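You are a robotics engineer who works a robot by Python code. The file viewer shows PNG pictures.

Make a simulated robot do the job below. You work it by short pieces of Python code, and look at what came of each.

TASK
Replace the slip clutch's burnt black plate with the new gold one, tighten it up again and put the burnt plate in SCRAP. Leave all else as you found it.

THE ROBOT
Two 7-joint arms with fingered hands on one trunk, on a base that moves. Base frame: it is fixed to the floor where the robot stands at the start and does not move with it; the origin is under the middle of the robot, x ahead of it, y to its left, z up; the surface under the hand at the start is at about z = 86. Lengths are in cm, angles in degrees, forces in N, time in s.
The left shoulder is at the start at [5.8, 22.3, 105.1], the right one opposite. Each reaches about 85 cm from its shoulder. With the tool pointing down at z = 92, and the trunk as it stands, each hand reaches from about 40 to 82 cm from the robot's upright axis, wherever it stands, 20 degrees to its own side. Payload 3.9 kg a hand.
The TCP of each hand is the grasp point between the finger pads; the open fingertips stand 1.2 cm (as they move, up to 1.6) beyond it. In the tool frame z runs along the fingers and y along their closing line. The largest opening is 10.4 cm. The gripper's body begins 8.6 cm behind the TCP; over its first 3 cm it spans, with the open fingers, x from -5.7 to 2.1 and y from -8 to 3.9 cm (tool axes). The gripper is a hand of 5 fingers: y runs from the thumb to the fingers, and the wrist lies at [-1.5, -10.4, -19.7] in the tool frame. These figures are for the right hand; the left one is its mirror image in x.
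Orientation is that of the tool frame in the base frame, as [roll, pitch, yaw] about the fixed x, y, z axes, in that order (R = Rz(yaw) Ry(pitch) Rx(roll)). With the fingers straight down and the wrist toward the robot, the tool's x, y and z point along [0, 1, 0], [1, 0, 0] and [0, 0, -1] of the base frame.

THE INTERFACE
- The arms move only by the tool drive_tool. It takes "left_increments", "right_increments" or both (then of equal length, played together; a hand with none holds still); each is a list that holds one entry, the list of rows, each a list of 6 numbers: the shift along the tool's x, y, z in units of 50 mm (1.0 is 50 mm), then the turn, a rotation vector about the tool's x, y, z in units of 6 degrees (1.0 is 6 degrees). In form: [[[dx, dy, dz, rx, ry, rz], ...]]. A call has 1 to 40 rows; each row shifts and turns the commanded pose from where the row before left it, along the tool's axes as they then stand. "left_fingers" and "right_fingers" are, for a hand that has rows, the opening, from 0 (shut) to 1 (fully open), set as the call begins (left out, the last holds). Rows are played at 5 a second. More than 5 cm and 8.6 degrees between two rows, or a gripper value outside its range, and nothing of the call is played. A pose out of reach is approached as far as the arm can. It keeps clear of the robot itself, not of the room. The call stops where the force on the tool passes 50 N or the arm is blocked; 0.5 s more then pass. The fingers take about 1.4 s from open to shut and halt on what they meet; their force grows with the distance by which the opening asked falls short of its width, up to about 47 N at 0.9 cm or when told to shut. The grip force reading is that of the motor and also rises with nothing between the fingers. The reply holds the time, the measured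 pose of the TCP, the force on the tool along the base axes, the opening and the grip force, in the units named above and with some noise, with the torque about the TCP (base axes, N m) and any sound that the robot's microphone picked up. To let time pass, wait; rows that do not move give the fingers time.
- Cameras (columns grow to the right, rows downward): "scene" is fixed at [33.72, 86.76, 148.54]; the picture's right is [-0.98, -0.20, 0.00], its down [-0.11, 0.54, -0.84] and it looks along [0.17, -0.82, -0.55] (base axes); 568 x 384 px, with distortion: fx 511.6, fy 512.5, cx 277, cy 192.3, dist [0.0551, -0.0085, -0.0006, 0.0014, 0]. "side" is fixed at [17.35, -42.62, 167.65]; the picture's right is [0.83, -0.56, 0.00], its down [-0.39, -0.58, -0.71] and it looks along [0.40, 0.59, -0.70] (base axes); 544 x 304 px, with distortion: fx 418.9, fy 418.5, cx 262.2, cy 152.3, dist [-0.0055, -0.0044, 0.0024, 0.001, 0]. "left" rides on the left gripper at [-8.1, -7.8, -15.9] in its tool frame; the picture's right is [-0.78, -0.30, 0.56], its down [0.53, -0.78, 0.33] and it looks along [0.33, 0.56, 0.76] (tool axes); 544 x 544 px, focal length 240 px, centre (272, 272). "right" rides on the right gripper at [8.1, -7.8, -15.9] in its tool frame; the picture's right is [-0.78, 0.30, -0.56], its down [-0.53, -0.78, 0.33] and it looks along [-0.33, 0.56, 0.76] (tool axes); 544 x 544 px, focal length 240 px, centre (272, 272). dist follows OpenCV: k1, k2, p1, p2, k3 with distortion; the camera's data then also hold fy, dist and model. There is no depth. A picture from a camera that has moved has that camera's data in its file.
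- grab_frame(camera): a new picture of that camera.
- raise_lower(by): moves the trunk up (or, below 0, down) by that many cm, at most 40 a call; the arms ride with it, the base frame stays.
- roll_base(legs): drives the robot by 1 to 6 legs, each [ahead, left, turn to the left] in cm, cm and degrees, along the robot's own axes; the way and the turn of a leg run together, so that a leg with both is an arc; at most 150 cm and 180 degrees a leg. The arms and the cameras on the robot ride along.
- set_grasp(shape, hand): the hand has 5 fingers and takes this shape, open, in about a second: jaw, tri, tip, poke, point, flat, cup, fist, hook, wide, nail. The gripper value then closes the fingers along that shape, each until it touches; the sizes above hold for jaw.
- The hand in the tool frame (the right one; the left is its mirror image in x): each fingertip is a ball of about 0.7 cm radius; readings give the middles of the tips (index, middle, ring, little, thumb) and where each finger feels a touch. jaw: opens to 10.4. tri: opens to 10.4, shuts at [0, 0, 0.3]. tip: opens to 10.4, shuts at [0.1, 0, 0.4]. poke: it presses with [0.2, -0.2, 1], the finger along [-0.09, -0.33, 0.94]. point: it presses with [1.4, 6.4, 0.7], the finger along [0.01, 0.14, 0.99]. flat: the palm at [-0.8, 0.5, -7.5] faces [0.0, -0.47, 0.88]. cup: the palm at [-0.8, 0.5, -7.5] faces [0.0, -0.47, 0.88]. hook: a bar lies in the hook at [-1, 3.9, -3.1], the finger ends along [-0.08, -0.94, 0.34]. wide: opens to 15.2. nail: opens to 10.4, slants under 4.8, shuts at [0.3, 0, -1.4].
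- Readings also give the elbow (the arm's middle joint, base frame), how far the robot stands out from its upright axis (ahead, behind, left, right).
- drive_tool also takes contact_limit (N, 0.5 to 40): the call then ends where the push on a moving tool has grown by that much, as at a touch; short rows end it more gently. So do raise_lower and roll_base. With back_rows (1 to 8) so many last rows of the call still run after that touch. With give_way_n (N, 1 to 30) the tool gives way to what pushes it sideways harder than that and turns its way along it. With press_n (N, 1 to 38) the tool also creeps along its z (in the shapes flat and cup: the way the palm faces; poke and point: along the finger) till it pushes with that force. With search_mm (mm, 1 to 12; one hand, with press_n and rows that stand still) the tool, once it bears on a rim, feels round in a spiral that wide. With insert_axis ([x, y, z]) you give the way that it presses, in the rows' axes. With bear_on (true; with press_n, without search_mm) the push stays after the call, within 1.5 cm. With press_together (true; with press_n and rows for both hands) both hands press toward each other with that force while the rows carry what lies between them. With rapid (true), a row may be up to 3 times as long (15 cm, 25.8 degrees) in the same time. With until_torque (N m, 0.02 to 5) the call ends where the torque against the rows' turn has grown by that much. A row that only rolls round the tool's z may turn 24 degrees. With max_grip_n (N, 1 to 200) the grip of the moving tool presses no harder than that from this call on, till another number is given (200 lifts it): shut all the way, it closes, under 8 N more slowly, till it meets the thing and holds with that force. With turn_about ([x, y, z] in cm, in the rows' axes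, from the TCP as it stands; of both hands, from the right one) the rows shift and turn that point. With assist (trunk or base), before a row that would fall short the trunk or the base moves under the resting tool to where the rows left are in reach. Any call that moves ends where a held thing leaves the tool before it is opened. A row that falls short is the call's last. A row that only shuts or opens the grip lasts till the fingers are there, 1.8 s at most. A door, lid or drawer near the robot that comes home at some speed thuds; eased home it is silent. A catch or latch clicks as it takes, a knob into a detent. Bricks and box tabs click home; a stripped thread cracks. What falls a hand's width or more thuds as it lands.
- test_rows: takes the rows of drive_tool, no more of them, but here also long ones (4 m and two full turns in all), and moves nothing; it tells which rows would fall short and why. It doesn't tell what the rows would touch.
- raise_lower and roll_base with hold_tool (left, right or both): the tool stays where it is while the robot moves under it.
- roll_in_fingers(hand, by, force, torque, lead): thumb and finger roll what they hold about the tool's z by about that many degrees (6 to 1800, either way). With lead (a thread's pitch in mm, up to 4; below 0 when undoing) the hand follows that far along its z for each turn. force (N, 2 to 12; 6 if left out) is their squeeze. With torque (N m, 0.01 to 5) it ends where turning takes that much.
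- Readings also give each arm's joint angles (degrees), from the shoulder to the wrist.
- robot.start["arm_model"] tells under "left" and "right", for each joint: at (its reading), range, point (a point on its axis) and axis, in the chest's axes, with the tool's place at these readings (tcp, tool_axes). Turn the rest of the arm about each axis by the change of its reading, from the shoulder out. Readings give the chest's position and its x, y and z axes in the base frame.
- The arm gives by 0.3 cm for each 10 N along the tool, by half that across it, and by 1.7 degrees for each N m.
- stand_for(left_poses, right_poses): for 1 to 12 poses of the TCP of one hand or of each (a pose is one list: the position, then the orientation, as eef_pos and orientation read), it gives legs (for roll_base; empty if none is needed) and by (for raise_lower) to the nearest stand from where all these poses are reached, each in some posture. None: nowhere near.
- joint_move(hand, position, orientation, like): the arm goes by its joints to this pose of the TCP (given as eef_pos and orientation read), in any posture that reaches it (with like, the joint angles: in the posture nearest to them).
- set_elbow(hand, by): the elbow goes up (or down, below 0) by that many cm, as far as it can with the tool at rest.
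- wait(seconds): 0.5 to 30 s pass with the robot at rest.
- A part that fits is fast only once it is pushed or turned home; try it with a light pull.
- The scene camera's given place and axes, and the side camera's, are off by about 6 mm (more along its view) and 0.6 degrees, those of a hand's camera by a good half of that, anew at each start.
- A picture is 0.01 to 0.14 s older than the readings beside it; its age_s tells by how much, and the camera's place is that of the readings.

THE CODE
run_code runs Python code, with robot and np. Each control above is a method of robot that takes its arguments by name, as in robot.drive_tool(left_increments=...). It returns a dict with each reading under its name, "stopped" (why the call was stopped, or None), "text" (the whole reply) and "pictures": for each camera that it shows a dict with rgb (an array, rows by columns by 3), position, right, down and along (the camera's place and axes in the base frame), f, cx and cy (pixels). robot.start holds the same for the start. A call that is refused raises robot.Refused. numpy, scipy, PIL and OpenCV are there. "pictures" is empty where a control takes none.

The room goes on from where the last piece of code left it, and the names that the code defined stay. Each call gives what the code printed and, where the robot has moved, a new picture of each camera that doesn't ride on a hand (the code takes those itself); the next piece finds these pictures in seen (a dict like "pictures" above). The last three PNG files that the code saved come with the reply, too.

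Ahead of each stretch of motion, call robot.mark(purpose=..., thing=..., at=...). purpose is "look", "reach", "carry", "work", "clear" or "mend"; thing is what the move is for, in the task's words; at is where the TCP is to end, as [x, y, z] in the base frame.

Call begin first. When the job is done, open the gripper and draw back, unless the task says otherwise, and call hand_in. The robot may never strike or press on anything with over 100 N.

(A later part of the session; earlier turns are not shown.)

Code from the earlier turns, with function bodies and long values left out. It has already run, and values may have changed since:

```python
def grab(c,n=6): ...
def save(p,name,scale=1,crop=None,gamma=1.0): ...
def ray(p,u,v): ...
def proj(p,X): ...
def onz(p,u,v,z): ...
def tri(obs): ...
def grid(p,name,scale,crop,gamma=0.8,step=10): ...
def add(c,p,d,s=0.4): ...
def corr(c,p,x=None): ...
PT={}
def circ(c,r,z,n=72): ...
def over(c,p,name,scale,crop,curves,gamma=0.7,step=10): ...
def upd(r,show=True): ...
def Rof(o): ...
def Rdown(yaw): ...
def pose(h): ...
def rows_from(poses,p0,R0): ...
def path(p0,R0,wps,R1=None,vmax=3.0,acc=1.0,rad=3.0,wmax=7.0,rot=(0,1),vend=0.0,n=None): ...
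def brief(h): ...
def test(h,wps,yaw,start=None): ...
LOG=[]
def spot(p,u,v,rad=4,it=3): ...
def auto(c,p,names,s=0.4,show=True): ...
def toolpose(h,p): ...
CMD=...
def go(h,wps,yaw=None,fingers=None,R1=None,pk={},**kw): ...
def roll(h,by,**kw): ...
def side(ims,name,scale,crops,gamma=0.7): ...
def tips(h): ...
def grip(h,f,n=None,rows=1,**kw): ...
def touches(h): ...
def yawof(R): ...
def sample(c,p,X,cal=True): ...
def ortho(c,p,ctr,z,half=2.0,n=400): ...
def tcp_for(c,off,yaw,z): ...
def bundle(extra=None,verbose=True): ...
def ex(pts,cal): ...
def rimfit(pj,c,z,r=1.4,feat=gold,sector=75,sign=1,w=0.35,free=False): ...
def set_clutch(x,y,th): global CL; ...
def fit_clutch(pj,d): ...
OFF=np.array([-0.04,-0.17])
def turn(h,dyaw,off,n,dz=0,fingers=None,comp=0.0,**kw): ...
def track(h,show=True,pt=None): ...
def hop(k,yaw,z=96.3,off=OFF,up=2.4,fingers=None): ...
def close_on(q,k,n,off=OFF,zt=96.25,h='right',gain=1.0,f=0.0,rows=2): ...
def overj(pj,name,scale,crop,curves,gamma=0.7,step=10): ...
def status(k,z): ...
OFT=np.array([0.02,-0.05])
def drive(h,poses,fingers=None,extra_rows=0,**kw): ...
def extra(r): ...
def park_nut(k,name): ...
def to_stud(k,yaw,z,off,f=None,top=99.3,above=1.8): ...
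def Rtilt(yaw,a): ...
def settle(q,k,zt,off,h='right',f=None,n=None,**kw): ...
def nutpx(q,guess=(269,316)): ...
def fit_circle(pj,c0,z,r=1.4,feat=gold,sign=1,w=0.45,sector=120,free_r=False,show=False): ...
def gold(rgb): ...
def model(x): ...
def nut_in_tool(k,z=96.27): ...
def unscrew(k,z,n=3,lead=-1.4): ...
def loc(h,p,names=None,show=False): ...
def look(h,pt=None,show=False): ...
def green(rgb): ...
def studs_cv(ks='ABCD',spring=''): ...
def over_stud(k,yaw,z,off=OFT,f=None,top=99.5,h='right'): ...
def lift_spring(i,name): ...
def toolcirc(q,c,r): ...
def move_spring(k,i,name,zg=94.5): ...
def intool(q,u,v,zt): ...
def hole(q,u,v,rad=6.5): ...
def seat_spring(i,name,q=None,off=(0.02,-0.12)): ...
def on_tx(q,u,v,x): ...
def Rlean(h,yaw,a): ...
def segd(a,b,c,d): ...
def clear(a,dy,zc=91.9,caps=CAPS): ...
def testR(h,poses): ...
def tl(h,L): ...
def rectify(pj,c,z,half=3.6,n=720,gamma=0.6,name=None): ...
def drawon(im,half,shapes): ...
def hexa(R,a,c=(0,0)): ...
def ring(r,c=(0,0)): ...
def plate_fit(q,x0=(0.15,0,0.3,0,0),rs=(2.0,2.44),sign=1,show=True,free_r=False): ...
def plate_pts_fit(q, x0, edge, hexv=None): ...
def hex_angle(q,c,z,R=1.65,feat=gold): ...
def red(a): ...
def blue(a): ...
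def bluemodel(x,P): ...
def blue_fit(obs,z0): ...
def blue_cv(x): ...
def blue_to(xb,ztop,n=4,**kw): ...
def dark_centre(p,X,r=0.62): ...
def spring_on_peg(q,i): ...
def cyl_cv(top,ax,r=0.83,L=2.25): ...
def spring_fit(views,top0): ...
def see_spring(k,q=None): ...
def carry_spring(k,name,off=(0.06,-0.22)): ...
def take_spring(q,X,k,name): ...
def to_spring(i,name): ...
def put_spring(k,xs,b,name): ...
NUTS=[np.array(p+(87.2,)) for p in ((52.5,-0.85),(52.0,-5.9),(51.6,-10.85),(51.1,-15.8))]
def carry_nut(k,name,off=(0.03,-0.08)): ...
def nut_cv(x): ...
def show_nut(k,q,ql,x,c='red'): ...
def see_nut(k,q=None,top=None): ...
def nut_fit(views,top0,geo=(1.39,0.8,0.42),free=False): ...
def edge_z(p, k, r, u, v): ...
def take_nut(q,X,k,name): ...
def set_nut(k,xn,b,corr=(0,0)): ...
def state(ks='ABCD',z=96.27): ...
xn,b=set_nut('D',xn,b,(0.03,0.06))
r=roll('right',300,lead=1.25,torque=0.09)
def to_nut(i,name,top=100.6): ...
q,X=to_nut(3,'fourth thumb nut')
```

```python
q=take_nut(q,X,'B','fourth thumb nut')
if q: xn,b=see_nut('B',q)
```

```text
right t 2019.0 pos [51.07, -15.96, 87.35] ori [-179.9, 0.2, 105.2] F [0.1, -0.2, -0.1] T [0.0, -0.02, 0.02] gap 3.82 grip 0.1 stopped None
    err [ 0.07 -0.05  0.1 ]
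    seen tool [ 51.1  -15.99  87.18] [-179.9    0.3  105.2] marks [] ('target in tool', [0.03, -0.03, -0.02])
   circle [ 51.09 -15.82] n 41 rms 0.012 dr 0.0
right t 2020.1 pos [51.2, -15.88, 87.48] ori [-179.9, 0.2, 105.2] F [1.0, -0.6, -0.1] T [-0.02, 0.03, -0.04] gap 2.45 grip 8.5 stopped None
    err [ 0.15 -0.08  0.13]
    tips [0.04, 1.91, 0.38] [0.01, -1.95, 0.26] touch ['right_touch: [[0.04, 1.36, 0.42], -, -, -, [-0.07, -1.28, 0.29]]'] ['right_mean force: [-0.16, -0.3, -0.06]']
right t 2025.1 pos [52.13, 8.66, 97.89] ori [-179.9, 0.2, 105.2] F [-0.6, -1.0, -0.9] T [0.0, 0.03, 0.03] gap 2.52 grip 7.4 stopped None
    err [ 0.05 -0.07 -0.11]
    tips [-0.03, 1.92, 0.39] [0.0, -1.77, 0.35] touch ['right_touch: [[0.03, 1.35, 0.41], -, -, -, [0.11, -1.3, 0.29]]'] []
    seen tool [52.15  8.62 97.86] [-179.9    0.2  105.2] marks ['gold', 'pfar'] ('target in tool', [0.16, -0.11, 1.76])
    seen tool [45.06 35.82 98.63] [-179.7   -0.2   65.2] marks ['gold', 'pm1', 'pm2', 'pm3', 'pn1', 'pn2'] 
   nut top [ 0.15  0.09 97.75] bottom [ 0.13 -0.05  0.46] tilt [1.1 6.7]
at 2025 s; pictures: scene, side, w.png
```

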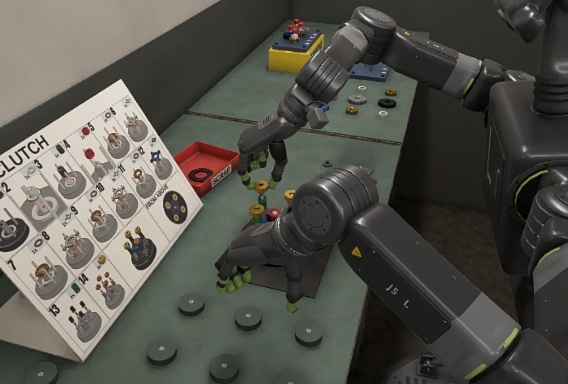

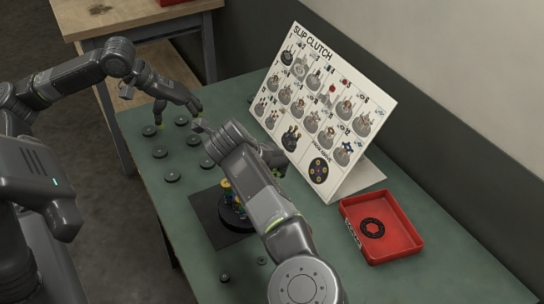

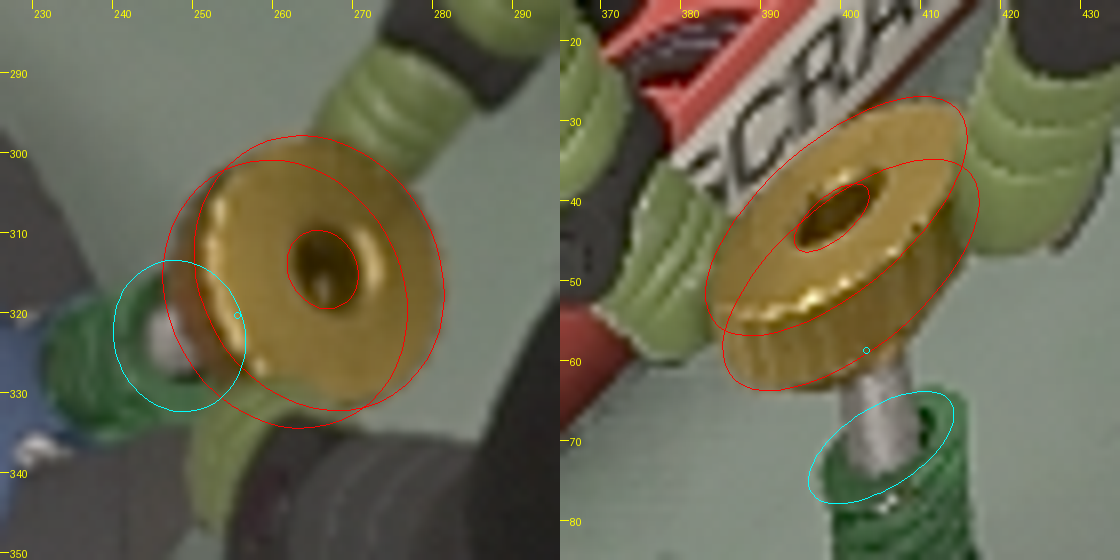

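```python
xn,b=set_nut('B',xn,b,(0.03,0.06))
if xn[2]<96.8 and np.hypot(*(xn[:2]-PT['B'][:2]))<0.22:
    robot.mark(purpose='work',thing='fourth thumb nut, run down its stud',at=[float(PT['B'][0]),float(PT['B'][1]),96.3])
    r=roll('right',1020,lead=1.25); ql=state('ABCD',96.25)
```

```text
right t 2028.4 pos [52.05, 8.64, 96.9] ori [-179.8, 0.2, 105.2] F [0.0, -0.7, -0.3] T [-0.02, -0.01, 0.0] gap 2.39 grip 7.8 stopped stopped in row 13 (right hand): the force on the tool changed by as much as was asked; the commanded pose now lies on the row's line, as far along as the tool got
    tips [0.0, 1.78, 0.23] [-0.1, -1.91, 0.3] touch ['right_touch: [[-0.02, 1.39, 0.3], -, -, -, [0.0, -1.36, 0.28]]'] []
    seen tool [52.07  8.71 96.73] [-179.9    0.3  105.2] marks ['gold'] ('target in tool', [0.05, -0.06, 0.63])
    seen tool [45.08 35.83 98.59] [-179.7   -0.2   65.2] marks ['gold', 'pm1', 'pm2', 'pm3', 'pn1', 'pn2'] 
   nut top [-0.06  0.1  96.74] bottom [-0.08  0.03 -0.56] tilt [0.8 3.4]
right t 2079.9 pos [52.04, 8.66, 96.46] ori [-179.9, 0.2, 105.2] F [0.2, -0.1, -0.7] T [-0.02, -0.01, -0.06] gap 2.72 grip 0.1 stopped None
    ['fingers rolled: 1021.0', 'strokes: 26']
    tips [0.94, 2.09, 0.35] [-0.89, -2.04, 0.29]
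   tops [('A', (96.268, 19)), ('B', (96.245, 19)), ('C', (96.203, 20)), ('D', (96.126, 11))]
at 2080 s; pictures: scene, side, w.png, l.png
```

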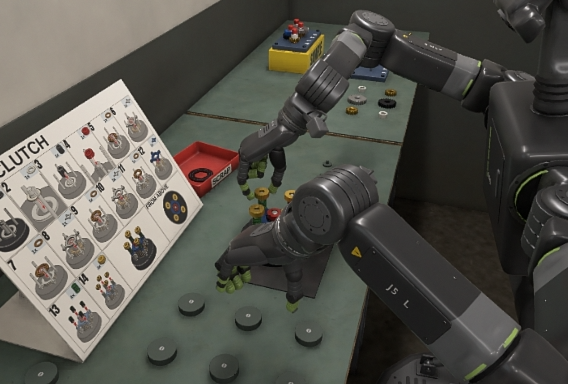

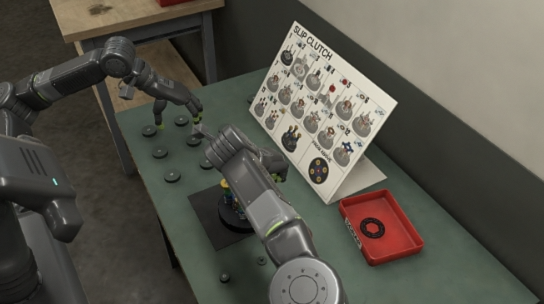

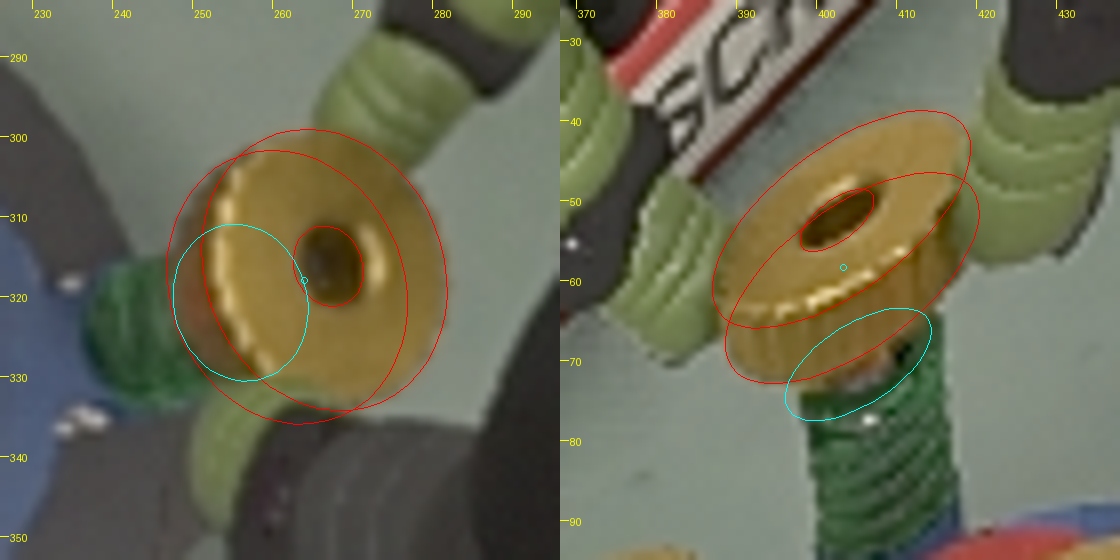

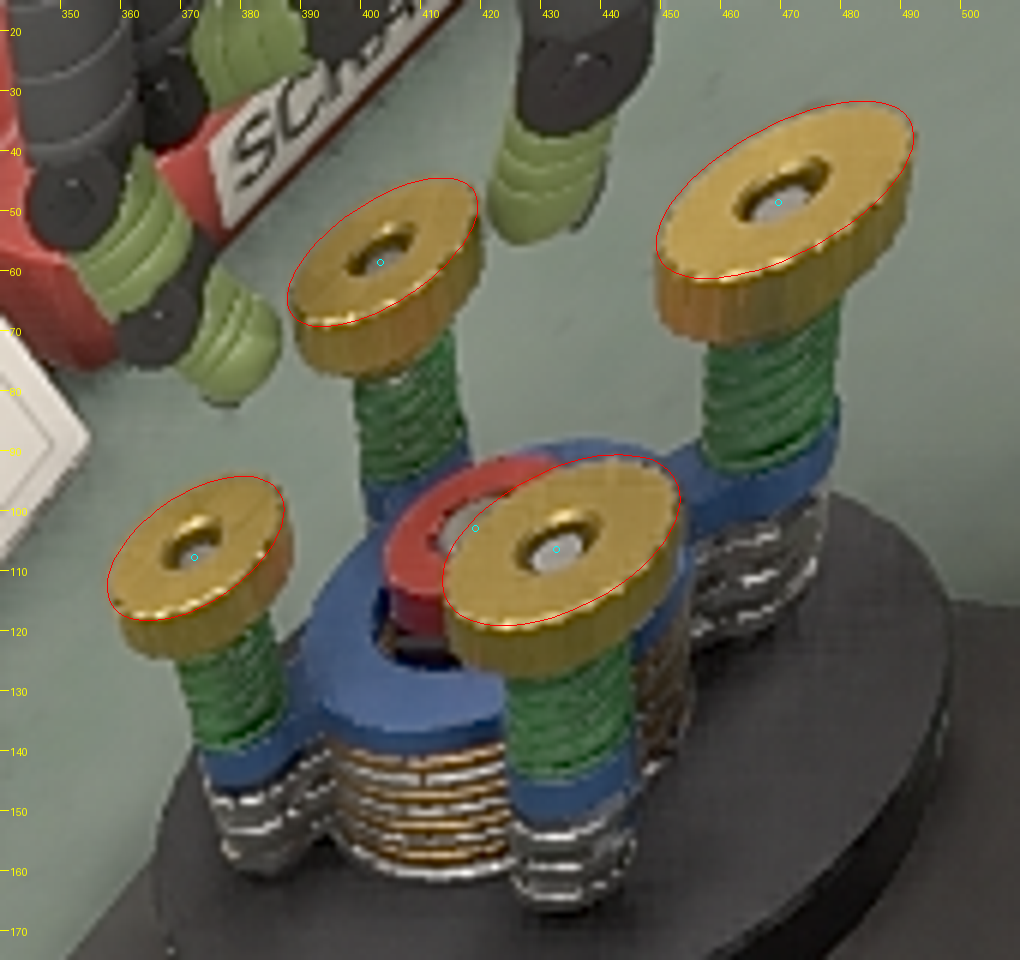

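```python
import inspect
print(pose('right'), CMD['right'])
print({k:np.round(v,2) for k,v in PT.items()})
state('ABCD',96.25)
```

```text
(array([52.04,  8.66, 96.46]), array([[-0.26218758,  0.96501662, -0.00076906],
       [ 0.96501062,  0.2621829 , -0.00382614],
       [-0.00349065, -0.00174532, -0.99999238]])) (array([51.92756725,  8.7215718 , 96.46      ]), array([[-0.25881905,  0.96592583,  0.        ],
       [ 0.96592583,  0.25881905,  0.        ],
       [-0.        ,  0.        , -1.        ]]))
{'A': array([51.58, 14.38, 96.1 ]), 'B': array([52.  ,  8.74, 96.1 ]), 'C': array([46.36,  8.32, 96.1 ]), 'D': array([45.94, 13.96, 96.1 ]), 'O': array([48.97, 11.35, 93.73]), 'bl': array([70.86, 43.6 , 86.12]), 'br': array([66.48,  1.76, 86.44]), 'gold': array([59.13, 29.67, 87.07]), 'mmm': array([37.61,  5.76, 86.  ]), 'mmp': array([39.42, 23.55, 85.99]), 'mpp': array([57.25, 21.76, 86.  ]), 'pbeh': array([74.98, 47.13, 87.06]), 'pfar': array([60.16, 39.61, 87.07]), 'pm1': array([49.18, 30.69, 87.07]), 'pm2': array([50.26, 40.62, 87.05]), 'pm3': array([51.24, 50.58, 87.06]), 'pn1': array([39.23, 31.74, 87.06]), 'pn2': array([40.27, 41.68, 87.06]), 'sp': array([35.86, -1.13, 87.05])}
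   tops [('A', (96.271, 20)), ('B', (96.246, 20)), ('C', (96.202, 20)), ('D', (96.139, 10))]
at 2080 s; pictures: l.png
```

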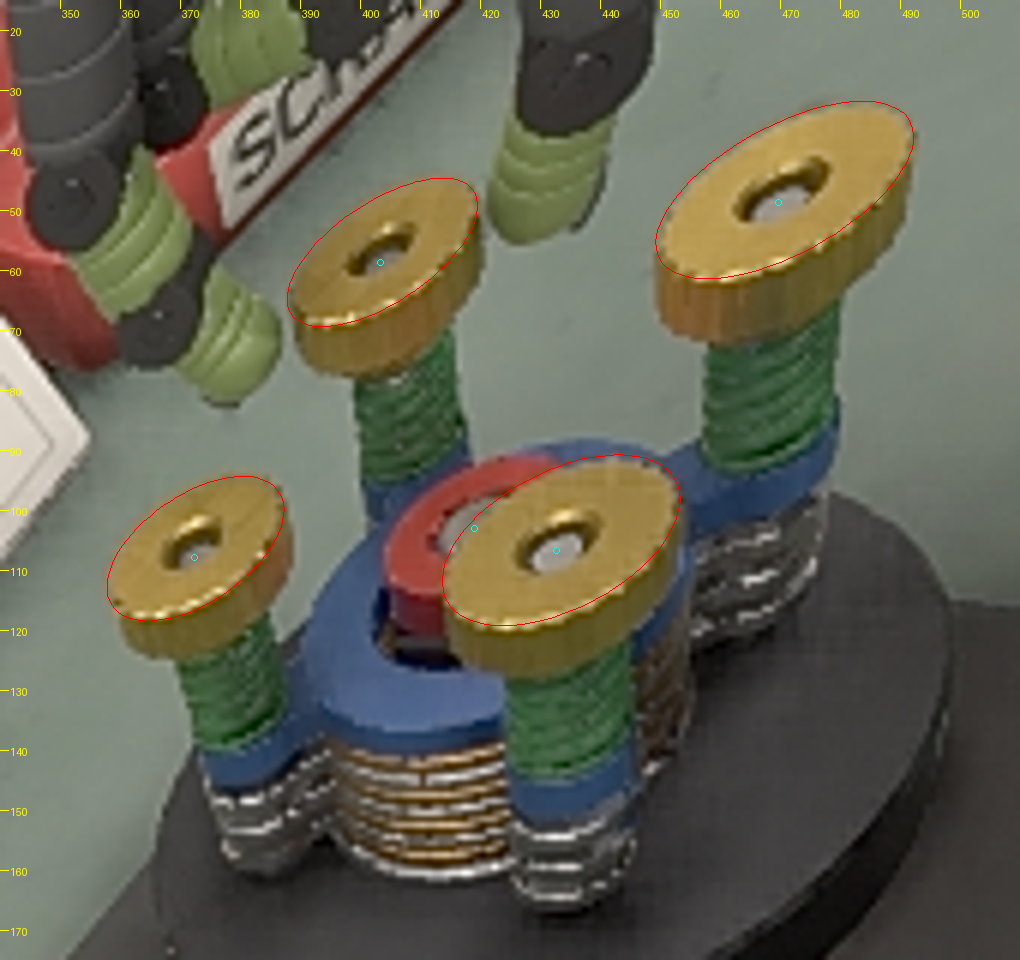

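```python
n=0
for t in LOG[::-1]:
    if 'roll' in t.lower() and ('stroke' in t.lower() or 'rolled' in t.lower()):
        print(t[:700]); print('-----'); n+=1
        if n>=8: break
print(LOG[-1])
```

```text
clock: 2079.9
left_eef_pos: [45.03, 35.91, 98.53]
left_orientation: [-179.8, -0.2, 65.2]
left_force: [0.0, 0.3, -0.6]
left_torque: [0.02, 0.0, -0.01]
left_finger_gap: 7.0
left_grasp_force: 0.1
left_shape: jaw
left_fingertips: [[-0.65, 4.18, 0.44], [1.17, 4.1, 0.43], [2.69, 4.31, 0.13], [4.31, 4.39, -1.34], [-0.08, -4.24, 0.24]]
left_joint angles: [98.3, 82.7, -64.8, 113.0, 95.1, -76.0, 7.1]
left_elbow: [11.39, 54.82, 106.49]
right_eef_pos: [52.04, 8.66, 96.46]
right_orientation: [-179.9, 0.2, 105.2]
right_force: [0.2, -0.1, -0.7]
right_torque: [-0.02, -0.01, -0.06]
right_finger_gap: 2.72
right_grasp_force: 0.1
right_shape: tip
right_fingertips: [[0.94, 2.09, 0.35], [-0.8, -0.3, -5.12], [-2.5
-----
clock: 2012.8
left_eef_pos: [45.03, 35.91, 98.53]
left_orientation: [-179.8, -0.2, 65.2]
left_force: [0.3, 0.3, 0.2]
left_mean force: [0.11, -0.17, 0.15]
left_torque: [0.01, -0.02, -0.02]
left_finger_gap: 7.0
left_grasp_force: 0.0
left_shape: jaw
left_fingertips: [[-0.65, 4.18, 0.44], [1.17, 4.1, 0.43], [2.69, 4.31, 0.13], [4.31, 4.39, -1.34], [-0.08, -4.24, 0.24]]
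left_joint angles: [98.1, 82.6, -64.9, 113.0, 95.0, -75.8, 7.1]
left_elbow: [11.36, 54.59, 106.51]
right_eef_pos: [46.2, 13.57, 96.0]
right_orientation: [-179.7, 0.3, 107.1]
right_force: [0.1, -0.4, 1.1]
right_mean force: [0.1, -0.88, -0.13]
right_torque: [-0.02, 0.02, 0.04]
right_finger_gap: 3.16
right_grasp_force: 0.1
right_shap
-----
clock: 1975.9
left_eef_pos: [45.03, 35.92, 98.53]
left_orientation: [-179.7, -0.2, 65.2]
left_force: [0.3, 0.7, -0.2]
left_torque: [-0.02, -0.02, 0.0]
left_finger_gap: 7.0
left_grasp_force: 0.1
left_shape: jaw
left_fingertips: [[-0.65, 4.18, 0.44], [1.17, 4.1, 0.43], [2.69, 4.31, 0.13], [4.31, 4.39, -1.34], [-0.08, -4.24, 0.24]]
left_joint angles: [98.1, 82.6, -64.9, 113.0, 95.0, -75.8, 7.1]
left_elbow: [11.36, 54.59, 106.51]
right_eef_pos: [46.29, 13.78, 96.19]
right_orientation: [180.0, 0.5, 104.9]
right_force: [0.4, -0.7, -0.3]
right_torque: [-0.02, -0.01, -0.02]
right_finger_gap: 3.26
right_grasp_force: 0.0
right_shape: tip
right_fingertips: [[0.78, 2.08, 0.4], [-0.84, -0.32, -5.13], [-2
-----
clock: 1911.7
left_eef_pos: [45.03, 35.92, 98.53]
left_orientation: [-179.7, -0.2, 65.2]
left_force: [0.2, 0.8, 0.2]
left_mean force: [0.04, -0.18, -0.13]
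left_torque: [0.01, 0.0, 0.0]
left_finger_gap: 7.0
left_grasp_force: 0.0
left_shape: jaw
left_fingertips: [[-0.65, 4.18, 0.44], [1.17, 4.1, 0.43], [2.69, 4.31, 0.13], [4.31, 4.39, -1.34], [-0.08, -4.24, 0.24]]
left_joint angles: [98.5, 82.6, -64.6, 113.0, 95.2, -76.3, 7.2]
left_elbow: [11.76, 54.8, 106.41]
right_eef_pos: [46.45, 8.02, 96.13]
right_orientation: [179.8, 0.4, 62.2]
right_force: [0.8, 0.6, 0.9]
right_mean force: [-0.46, -0.63, 0.22]
right_torque: [0.03, 0.01, 0.01]
right_finger_gap: 3.08
right_grasp_force: 0.1
right_shape: tip
-----
clock: 1884.3
left_eef_pos: [45.03, 35.92, 98.52]
left_orientation: [-179.6, -0.2, 65.2]
left_force: [0.2, -0.8, -0.2]
left_torque: [0.03, 0.02, 0.02]
left_finger_gap: 7.0
left_grasp_force: 0.1
left_shape: jaw
left_fingertips: [[-0.65, 4.18, 0.44], [1.17, 4.1, 0.43], [2.69, 4.31, 0.13], [4.31, 4.39, -1.34], [-0.08, -4.24, 0.24]]
left_joint angles: [98.5, 82.7, -64.6, 113.0, 95.2, -76.2, 7.1]
left_elbow: [11.66, 54.59, 106.56]
right_eef_pos: [46.58, 7.99, 96.26]
right_orientation: [179.8, 0.2, 104.9]
right_force: [-0.4, -0.9, 0.0]
right_torque: [0.02, 0.0, 0.03]
right_finger_gap: 2.77
right_grasp_force: 0.1
right_shape: tip
right_fingertips: [[0.41, 2.23, 0.5], [-0.86, -0.32, -5.13], [-2.49, 
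-----
clock: 1822.9
left_eef_pos: [45.03, 35.91, 98.53]
left_orientation: [-179.7, -0.2, 65.2]
left_force: [0.0, -0.6, 0.1]
left_torque: [-0.03, 0.02, -0.01]
left_finger_gap: 7.0
left_grasp_force: 0.1
left_shape: jaw
left_fingertips: [[-0.65, 4.18, 0.44], [1.17, 4.1, 0.43], [2.69, 4.31, 0.13], [4.31, 4.39, -1.34], [-0.08, -4.24, 0.24]]
left_joint angles: [98.6, 82.6, -64.6, 113.0, 95.2, -76.4, 7.2]
left_elbow: [11.61, 54.62, 106.25]
right_eef_pos: [51.64, 14.45, 96.29]
right_orientation: [179.8, 0.2, 105.0]
right_force: [-0.8, -0.1, 1.1]
right_torque: [0.02, -0.03, -0.02]
right_finger_gap: 2.98
right_grasp_force: 0.0
right_shape: tip
right_fingertips: [[0.11, 2.2, 0.42], [-0.75, -0.29, -5.04], [-2
-----
clock: 1796.0
left_eef_pos: [45.03, 35.91, 98.53]
left_orientation: [-179.7, -0.2, 65.2]
left_force: [-0.3, -0.9, -0.1]
left_mean force: [0.1, -0.07, 0.03]
left_torque: [-0.01, 0.01, 0.02]
left_finger_gap: 7.0
left_grasp_force: 0.1
left_shape: jaw
left_fingertips: [[-0.65, 4.18, 0.44], [1.17, 4.1, 0.43], [2.69, 4.31, 0.13], [4.31, 4.39, -1.34], [-0.08, -4.24, 0.24]]
left_joint angles: [98.6, 82.6, -64.5, 113.1, 95.2, -76.4, 7.3]
left_elbow: [11.78, 54.42, 106.43]
right_eef_pos: [51.6, 14.23, 96.01]
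right_orientation: [179.7, 0.0, 65.0]
right_force: [-0.5, 0.6, -0.1]
right_mean force: [0.13, -0.67, 0.13]
right_torque: [-0.02, 0.02, -0.03]
right_finger_gap: 3.47
right_grasp_force: 0.1
right_sh
-----
clock: 1389.9
left_eef_pos: [41.92, 36.94, 109.96]
left_orientation: [-180.0, 0.1, 89.9]
left_force: [-0.4, 0.1, -0.4]
left_torque: [-0.01, -0.02, 0.03]
left_finger_gap: 10.36
left_grasp_force: 0.1
left_shape: jaw
left_fingertips: [[-0.56, 5.77, 0.34], [1.07, 5.86, 0.36], [2.8, 5.92, -0.05], [4.32, 5.68, -1.88], [0.05, -5.84, 0.16]]
left_joint angles: [94.8, 66.5, -29.1, 110.8, 82.1, -115.1, 34.0]
left_elbow: [19.99, 51.86, 105.34]
right_eef_pos: [51.72, 14.31, 97.62]
right_orientation: [180.0, 1.1, 132.1]
right_force: [-0.6, -0.4, -0.3]
right_torque: [-0.01, -0.01, 0.02]
right_finger_gap: 2.01
right_grasp_force: 8.8
right_shape: tip
right_fingertips: [[0.06, 1.76, 0.38], [-0.98, -0.25, -5.8
-----
clock: 2079.9
left_eef_pos: [45.03, 35.91, 98.53]
left_orientation: [-179.8, -0.2, 65.2]
left_force: [0.0, 0.3, -0.6]
left_torque: [0.02, 0.0, -0.01]
left_finger_gap: 7.0
left_grasp_force: 0.1
left_shape: jaw
left_fingertips: [[-0.65, 4.18, 0.44], [1.17, 4.1, 0.43], [2.69, 4.31, 0.13], [4.31, 4.39, -1.34], [-0.08, -4.24, 0.24]]
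left_joint angles: [98.3, 82.7, -64.8, 113.0, 95.1, -76.0, 7.1]
left_elbow: [11.39, 54.82, 106.49]
right_eef_pos: [52.04, 8.66, 96.46]
right_orientation: [-179.9, 0.2, 105.2]
right_force: [0.2, -0.1, -0.7]
right_torque: [-0.02, -0.01, -0.06]
right_finger_gap: 2.72
right_grasp_force: 0.1
right_shape: tip
right_fingertips: [[0.94, 2.09, 0.35], [-0.8, -0.3, -5.12], [-2.54, -0.57, -5.94], [-3.64, -0.73, -6.63], [-0.89, -2.04, 0.29]]
right_joint angles: [116.6, 9.0, -92.0, 92.2, -107.5, 77.0, -108.2]
right_elbow: [36.38, -25.5, 115.74]
trunk travel left (down, up): [-18.2, 21.0]
robot x, y, heading: [-0.0, 0.05, 0.0]
stands out: [56.7, 42.1, 61.5, 30.6]
chest position: [1.72, 0.3, 106.45]
chest axes: [[0.9874, -0.0004, -0.1582], [0.0, 1.0, -0.0021], [0.1582, 0.0021, 0.9874]]
fingers rolled: 1021.0
strokes: 26
at 2080 s; pictures: none, as the robot has not moved
```

```python
robot.mark(purpose="work", thing="fourth thumb nut", at=[52.0,8.7,96.2])
q=look('right',PT['B'])
settle(q,'B',96.2,OFT)
r=roll('right',300,lead=1.25,torque=0.09)
print(r['text'][-500:])
state('ABCD',96.25)
```

```text
seen tool [52.01  8.7  96.46] [-179.9    0.2  105.3] marks ['gold'] ('target in tool', [0.04, -0.0, 0.36])
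right t 2080.8 pos [52.15, 8.57, 96.18] ori [-179.9, 0.2, 105.2] F [0.0, -0.4, -0.7] T [0.02, -0.01, 0.02] gap 2.98 grip 0.1 stopped None
    err [ 0.18 -0.18 -0.02]
right t 2107.6 pos [52.21, 8.61, 96.07] ori [180.0, 0.3, 55.9] F [0.5, 0.3, 1.0] T [0.03, 0.01, 0.02] gap 3.23 grip 0.1 stopped the twist at the wrist rose to the torque asked for
    ['fingers rolled: 109.0', 'strokes: 4']
    tips [0.0, 2.38, 0.43] [0.01, -2.42, 0.28]
.72, -5.59], [-3.62, -0.79, -6.2], [0.01, -2.42, 0.28]]
right_joint angles: [119.1, -6.6, -95.9, 75.8, -102.5, 102.5, -68.1]
right_elbow: [35.78, -16.58, 116.64]
trunk travel left (down, up): [-18.2, 21.0]
robot x, y, heading: [-0.0, 0.05, 0.0]
stands out: [56.8, 42.1, 61.6, 28.1]
chest position: [1.72, 0.34, 106.45]
chest axes: [[0.9874, -0.0004, -0.1581], [0.0, 1.0, -0.0025], [0.1581, 0.0025, 0.9874]]
fingers rolled: 109.0
strokes: 4
stopped: the twist at the wrist rose to the torque asked for
   tops [('A', (96.275, 20)), ('B', (96.202, 11)), ('C', (96.209, 19)), ('D', (96.131, 12))]
at 2108 s; pictures: scene, side, l.png
```

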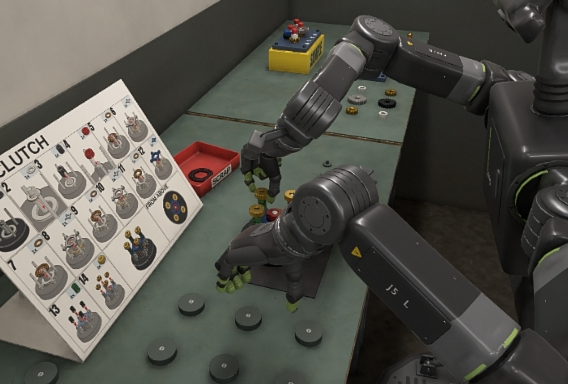

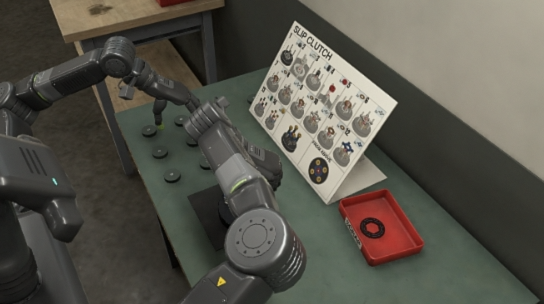

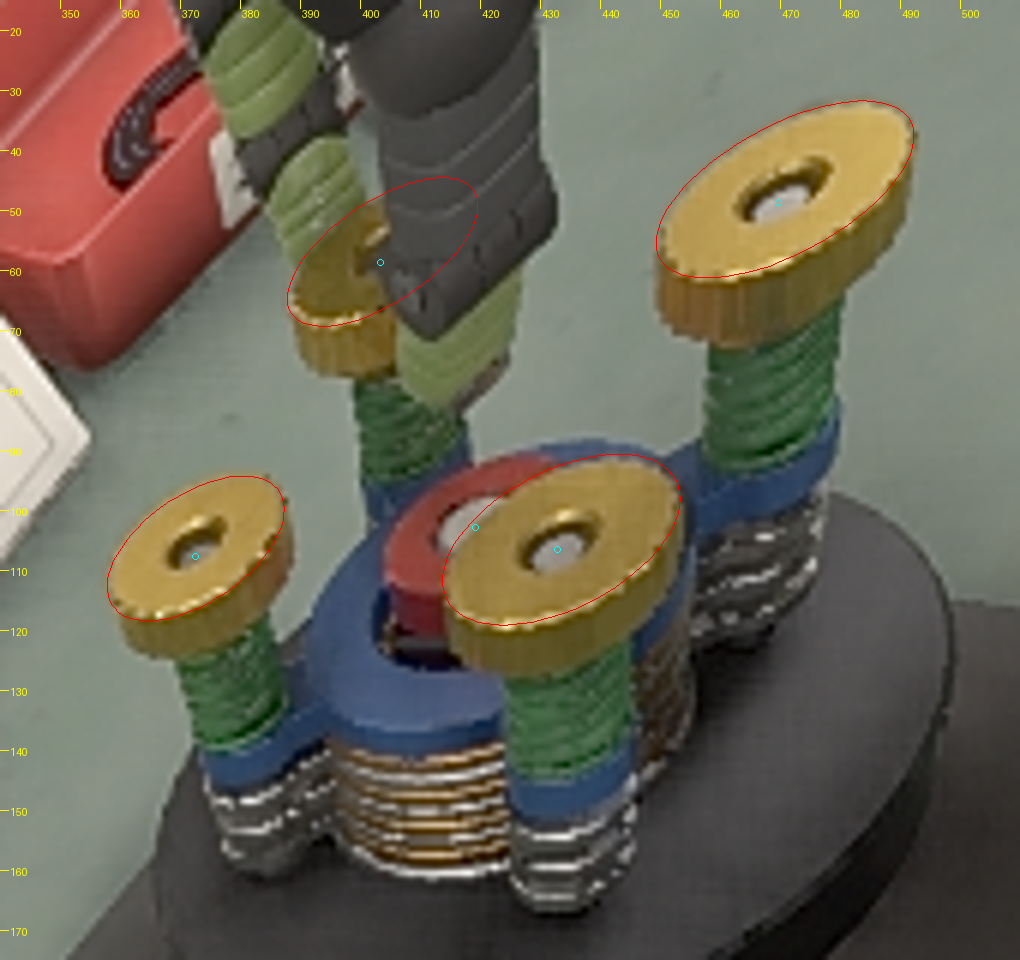

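```python
CMD['right']=(pose('right')[0]-np.array([0.1,-0.1,0]),Rdown(55.9))
robot.mark(purpose="reach", thing="first thumb nut", at=[51.6,14.4,96.2])
q=over_stud('A',110,97.9,f=0.35,top=98.8)
tips('right')
state('ABCD',96.25)
```

```text
right t 2111.1 pos [51.71, 14.3, 98.0] ori [-180.0, 0.3, 110.0] F [0.9, -0.1, 0.0] T [0.04, -0.03, 0.01] gap 3.5 grip 0.1 stopped None
    err [ 0.07 -0.08  0.1 ]
    seen tool [51.68 14.31 97.88] [180.    0.2 110. ] marks ['gold', 'pm1', 'pfar'] ('target in tool', [0.11, -0.07, 1.78])
    tips [-0.04, 2.49, 0.44] [0.02, -2.57, 0.24] touch [] []
   tops [('A', (96.282, 19)), ('B', (96.223, 1)), ('C', (96.214, 20)), ('D', (96.129, 11))]
at 2111 s; pictures: scene, side, l.png
```

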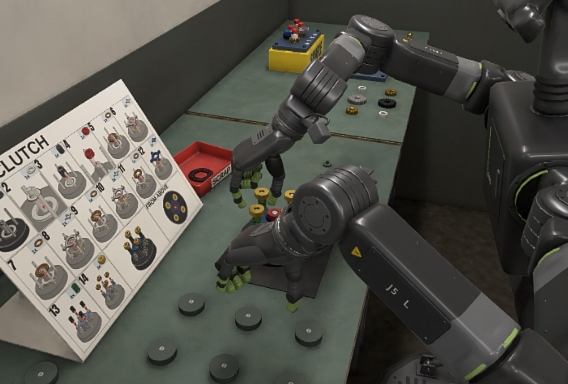

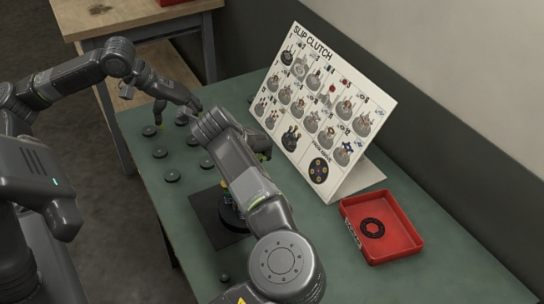

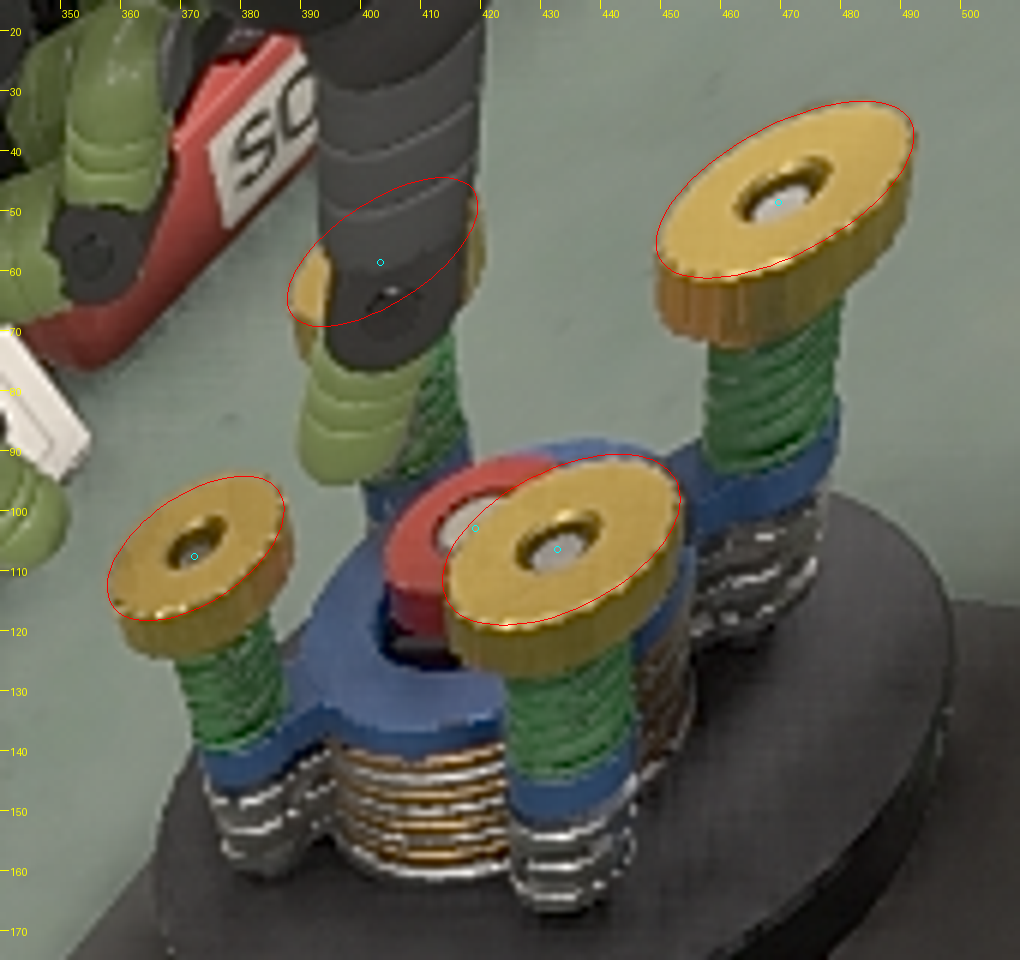

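```python
settle(q,'A',96.22,OFT)
robot.mark(purpose="work", thing="first thumb nut", at=[51.6,14.4,96.15])
r=roll('right',400,lead=1.25,torque=0.09)
print(r['text'][-200:])
state('ABCD',96.22)
```

```text
right t 2112.2 pos [51.73, 14.4, 96.37] ori [-180.0, 0.3, 110.0] F [1.1, 0.1, 0.0] T [-0.02, 0.02, -0.01] gap 3.5 grip 0.0 stopped None
    err [ 0.14 -0.04  0.13]
right t 2147.0 pos [51.85, 14.03, 96.06] ori [-179.9, 0.1, 68.0] F [-0.1, -0.5, 0.0] T [0.0, -0.02, 0.0] gap 3.45 grip 0.1 stopped the twist at the wrist rose to the torque asked for
    ['fingers rolled: 300.0', 'strokes: 9']
    tips [-0.06, 2.4, 0.34] [0.07, -2.62, 0.31]
.64, 0.24, 106.41]
chest axes: [[0.9874, -0.0004, -0.1581], [0.0, 1.0, -0.0027], [0.1581, 0.0027, 0.9874]]
fingers rolled: 300.0
strokes: 9
stopped: the twist at the wrist rose to the torque asked for
   tops [('A', (96.19, 14)), ('B', (96.228, 13)), ('C', (96.212, 20)), ('D', (96.142, 11))]
at 2147 s; pictures: scene, side, l.png
```

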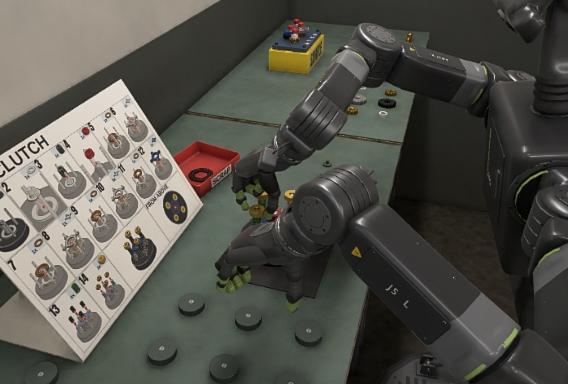

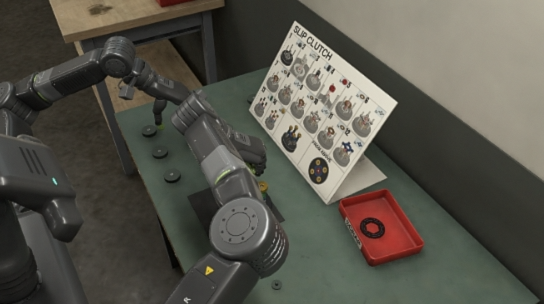

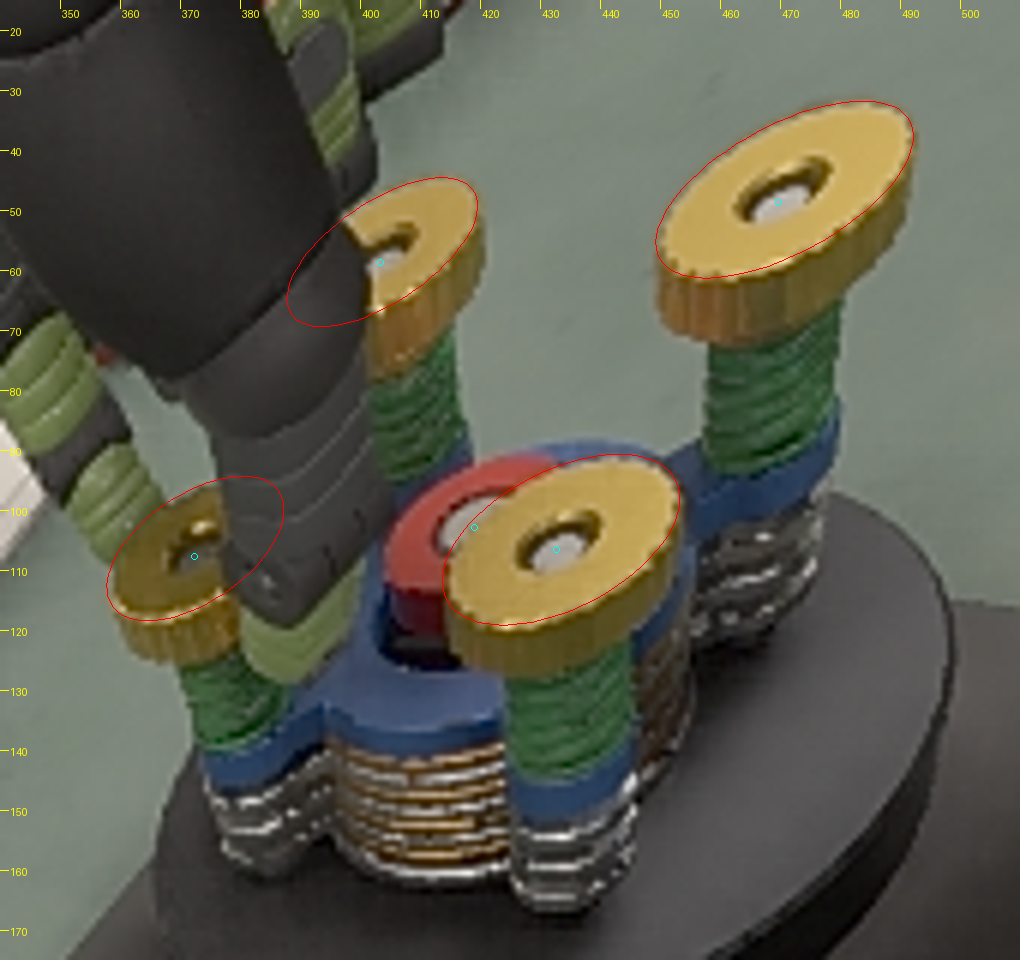

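```python
CMD['right']=(pose('right')[0]-np.array([0.12,-0.12,0]),Rdown(68))
import re,ast
def parse(t):
    d={}
    for line in t.split('\n'):
        if ':' in line:
            k,v=line.split(':',1); v=v.strip()
            try: d[k]=ast.literal_eval(v)
            except Exception: d[k]=v
    return d
print('OFF',OFF)
for t in LOG:
    d=parse(t)
    if d.get('right_shape')=='tri' and d.get('clock',0)<900 and (d.get('right_grasp_force',0)>3):
        tp=d['right_fingertips']
        print(d['clock'],d['right_eef_pos'],d['right_orientation'][2],'F',d['right_force'],'Tz',d['right_torque'][2],'gap',d['right_finger_gap'],'g',d['right_grasp_force'],tp[0],tp[1],tp[4],str(d.get('stopped',''))[:30])
```

```text
OFF [-0.04 -0.17]
105.1 [44.87, 9.97, 96.09] 75.2 F [1.1, -0.3, 0.2] Tz 0.0 gap 1.8 g 15.4 [1.0, 1.42, 0.42] [-0.93, 1.39, 0.37] [0.05, -2.04, 0.29] 
106.5 [45.06, 9.59, 96.22] 98.6 F [3.1, -4.4, 0.0] Tz -0.31 gap 1.74 g 22.0 [0.97, 1.6, 0.43] [-0.83, 1.19, 0.34] [0.7, -1.91, 0.26] 
107.6 [44.76, 10.2, 96.1] 111.5 F [-0.6, 6.1, -0.1] Tz -0.04 gap 1.52 g 27.5 [0.88, 1.28, 0.33] [-0.91, 1.51, 0.43] [-1.0, -1.71, 0.13] 
114.6 [50.64, 15.57, 96.29] 108.3 F [-0.2, -0.9, 0.1] Tz -0.02 gap 2.03 g 23.7 [0.9, 1.62, 0.41] [-0.91, 1.45, 0.47] [-0.02, -2.11, 0.26] 
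116.4 [51.26, 15.7, 96.45] 141.8 F [12.4, 4.1, 2.9] Tz -0.06 gap 1.19 g 23.8 [1.14, 1.11, 0.26] [-0.92, 0.87, 0.12] [-0.91, 0.4, -0.43] 
121.5 [44.81, 15.57, 95.97] 118.1 F [1.4, 0.5, 0.3] Tz -0.02 gap 2.37 g 6.6 [0.94, 1.54, 0.34] [-0.78, 1.65, 0.41] [-0.04, -2.33, 0.29] 
123.2 [44.77, 15.55, 95.98] 149.7 F [0.3, -3.1, 0.9] Tz -0.25 gap 1.84 g 19.8 [0.94, 1.54, 0.34] [-1.09, 1.3, 0.29] [0.54, -1.92, 0.27] 
124.4 [44.5, 15.77, 96.1] 158.9 F [-6.2, -0.7, 0.4] Tz -0.27 gap 1.64 g 26.6 [0.84, 1.23, 0.35] [-0.84, 1.65, 0.42] [0.18, -1.87, 0.26] 
130.6 [44.78, 15.75, 96.21] 120.2 F [-0.8, 2.0, -0.2] Tz 0.01 gap 1.86 g 24.5 [0.86, 1.38, 0.27] [-0.98, 1.61, 0.44] [-0.05, -1.86, 0.27] 
131.9 [44.96, 15.63, 96.24] 142.0 F [-2.7, -1.6, 1.2] Tz -0.12 gap 1.64 g 27.3 [0.66, 1.44, 0.44] [-0.82, 1.29, 0.29] [0.49, -1.95, 0.3] 
133.1 [45.04, 15.5, 96.32] 155.7 F [-2.9, -3.7, 1.2] Tz -0.35 gap 1.57 g 26.6 [1.08, 1.43, 0.43] [-1.01, 1.36, 0.29] [0.4, -1.92, 0.25] 
134.6 [44.98, 16.36, 96.36] 163.5 F [1.8, 11.0, 1.3] Tz -0.08 gap 0.01 g 38.5 [0.7, -0.11, 0.12] [-0.86, 0.56, 0.28] [-1.19, 1.28, -0.92] 
141.4 [50.45, 9.72, 96.01] 105.9 F [-5.5, -2.3, -0.2] Tz 0.03 gap 1.97 g 9.3 [0.95, 1.59, 0.3] [-0.86, 1.54, 0.4] [0.05, -1.91, 0.24] 
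142.8 [50.42, 9.73, 96.06] 106.0 F [-2.5, -0.8, 0.4] Tz 0.03 gap 1.68 g 17.5 [0.92, 1.51, 0.41] [-0.86, 1.54, 0.4] [0.05, -1.91, 0.24] 
143.5 [50.41, 9.68, 96.06] 105.9 F [-2.6, 0.0, 0.0] Tz 0.0 gap 1.48 g 31.1 [1.17, 1.33, 0.37] [-0.86, 1.54, 0.4] [-0.02, -1.8, 0.3] 
145.6 [50.52, 9.51, 96.14] 141.0 F [1.4, -2.9, -0.1] Tz -0.36 gap 1.44 g 26.2 [1.15, 1.7, 0.35] [-1.08, 1.21, 0.14] [0.93, -1.62, 0.36] 
147.1 [50.43, 9.6, 96.13] 151.2 F [-1.7, -2.9, -0.5] Tz -0.24 gap 1.44 g 27.3 [1.04, 1.69, 0.3] [-0.95, 1.43, 0.28] [0.52, -1.75, 0.27] 
153.5 [50.42, 9.64, 95.86] 84.7 F [-1.1, 1.4, 0.4] Tz 0.03 gap 1.29 g 26.6 [1.12, 1.46, 0.38] [-0.89, 1.38, 0.3] [-0.06, -1.84, 0.31] 
155.5 [50.37, 9.49, 96.07] 116.8 F [-1.6, -0.5, 0.5] Tz -0.05 gap 1.43 g 35.0 [0.86, 1.69, 0.49] [-1.19, 1.29, 0.34] [0.2, -1.77, 0.31] 
156.9 [50.51, 9.59, 95.97] 146.5 F [4.2, -0.5, 0.4] Tz -0.02 gap 1.67 g 12.9 [0.97, 1.66, 0.52] [-0.94, 1.37, 0.26] [0.2, -1.77, 0.31] 
773.9 [49.82, 15.28, 96.19] 80.0 F [-1.9, 0.0, -0.1] Tz -0.01 gap 1.44 g 28.9 [1.0, 1.42, 0.4] [-1.1, 1.43, 0.25] [-0.07, -1.81, 0.36] 
775.8 [49.8, 15.13, 96.07] 115.1 F [0.0, -4.2, 0.1] Tz -0.38 gap 1.54 g 29.9 [0.61, 1.66, 0.5] [-1.12, 1.14, 0.25] [0.85, -1.8, 0.27] 
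777.2 [50.09, 15.62, 96.49] 130.2 F [10.7, 10.5, 1.1] Tz 0.07 gap 0.88 g 10.9 [0.92, 1.06, 0.29] [-1.0, 1.18, 0.36] [-0.98, 0.97, -0.85] 
783.0 [49.6, 15.29, 95.2] 80.0 F [-2.0, -1.0, -10.3] Tz -0.01 gap 1.44 g 33.3 [0.82, 1.28, 0.28] [-0.69, 1.23, 0.25] [0.17, -1.47, 0.19] 
789.5 [49.72, 15.42, 96.26] 84.2 F [-3.1, 0.0, 0.3] Tz 0.01 gap 1.73 g 35.6 [0.73, 1.66, 0.5] [-0.83, 1.64, 0.34] [0.11, -1.73, 0.36] 
791.5 [49.84, 15.25, 96.32] 116.1 F [-5.7, -1.8, -0.9] Tz -0.05 gap 1.66 g 36.5 [0.73, 1.66, 0.5] [-0.83, 1.64, 0.34] [-0.04, -1.87, 0.28] 
793.8 [50.04, 15.17, 96.27] 149.8 F [-2.7, -3.3, -0.5] Tz -0.04 gap 1.88 g 12.9 [0.98, 1.78, 0.43] [-0.85, 1.48, 0.3] [0.19, -1.78, 0.27] 
801.5 [44.15, 14.92, 96.13] 84.0 F [-1.9, 3.7, -1.0] Tz 0.18 gap 1.64 g 35.8 [0.6, 1.74, 0.36] [-1.15, 1.57, 0.4] [-0.13, -1.68, 0.27] 
803.4 [43.92, 14.68, 96.22] 115.9 F [-12.2, 1.9, -1.7] Tz 0.04 gap 1.42 g 33.7 [1.04, 1.47, 0.38] [-1.45, 1.41, 0.26] [0.81, -1.04, 0.1] 
809.3 [44.24, 14.73, 96.28] 88.0 F [-0.5, -0.3, 0.0] Tz -0.04 gap 2.2 g 15.2 [0.86, 1.62, 0.37] [-0.97, 1.65, 0.33] [0.03, -2.01, 0.41] 
811.0 [44.36, 14.64, 96.21] 119.5 F [-2.6, -1.2, -0.5] Tz -0.17 gap 2.05 g 15.8 [0.91, 1.66, 0.39] [-0.92, 1.49, 0.25] [0.12, -1.87, 0.26] 
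811.7 [44.33, 14.64, 96.21] 119.4 F [-1.4, -3.5, 0.7] Tz -0.24 gap 1.72 g 29.9 [1.0, 1.56, 0.32] [-0.9, 1.49, 0.35] [0.12, -1.87, 0.26] 
813.2 [44.45, 14.52, 96.26] 139.5 F [-2.1, -3.0, 0.0] Tz -0.31 gap 1.61 g 29.9 [1.1, 1.64, 0.44] [-0.91, 1.4, 0.33] [0.52, -1.71, 0.28] 
815.0 [44.28, 15.09, 96.4] 158.3 F [-0.3, 3.6, 0.1] Tz 0.04 gap 0.79 g 37.1 [0.74, 0.78, 0.15] [-0.78, 1.08, 0.37] [-0.17, 0.16, -0.21] 
823.4 [46.07, 13.89, 96.21] 74.7 F [-5.5, -1.0, 0.3] Tz -0.02 gap 1.77 g 32.5 [0.77, 1.8, 0.41] [-0.96, 1.46, 0.3] [-0.1, -1.72, 0.19] 
824.9 [46.18, 13.71, 96.16] 96.2 F [-4.5, -1.5, 0.0] Tz -0.11 gap 1.74 g 33.4 [0.68, 1.81, 0.3] [-0.98, 1.29, 0.17] [0.47, -1.68, 0.26] 
826.3 [46.82, 13.69, 96.14] 108.4 F [8.7, 6.5, -0.8] Tz -0.04 gap 1.53 g 33.2 [0.71, 1.17, 0.13] [-0.83, 0.98, 0.14] [-1.23, 0.71, -0.79] 
831.7 [46.0, 13.93, 96.34] 85.1 F [-2.2, 1.0, 1.3] Tz -0.05 gap 2.2 g 15.2 [0.88, 1.69, 0.34] [-0.94, 1.61, 0.3] [0.13, -1.74, 0.27] 
833.3 [45.99, 13.8, 96.24] 118.8 F [-1.9, -0.2, -0.7] Tz -0.07 gap 2.2 g 14.5 [0.81, 1.79, 0.39] [-0.94, 1.61, 0.3] [0.17, -1.89, 0.37] 
834.8 [45.99, 13.73, 96.33] 151.1 F [0.8, -2.5, 0.9] Tz -0.07 gap 2.25 g 12.8 [0.81, 1.79, 0.39] [-0.94, 1.61, 0.3] [-0.08, -1.82, 0.32]
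at 2147 s; pictures: none, as the robot has not moved
```

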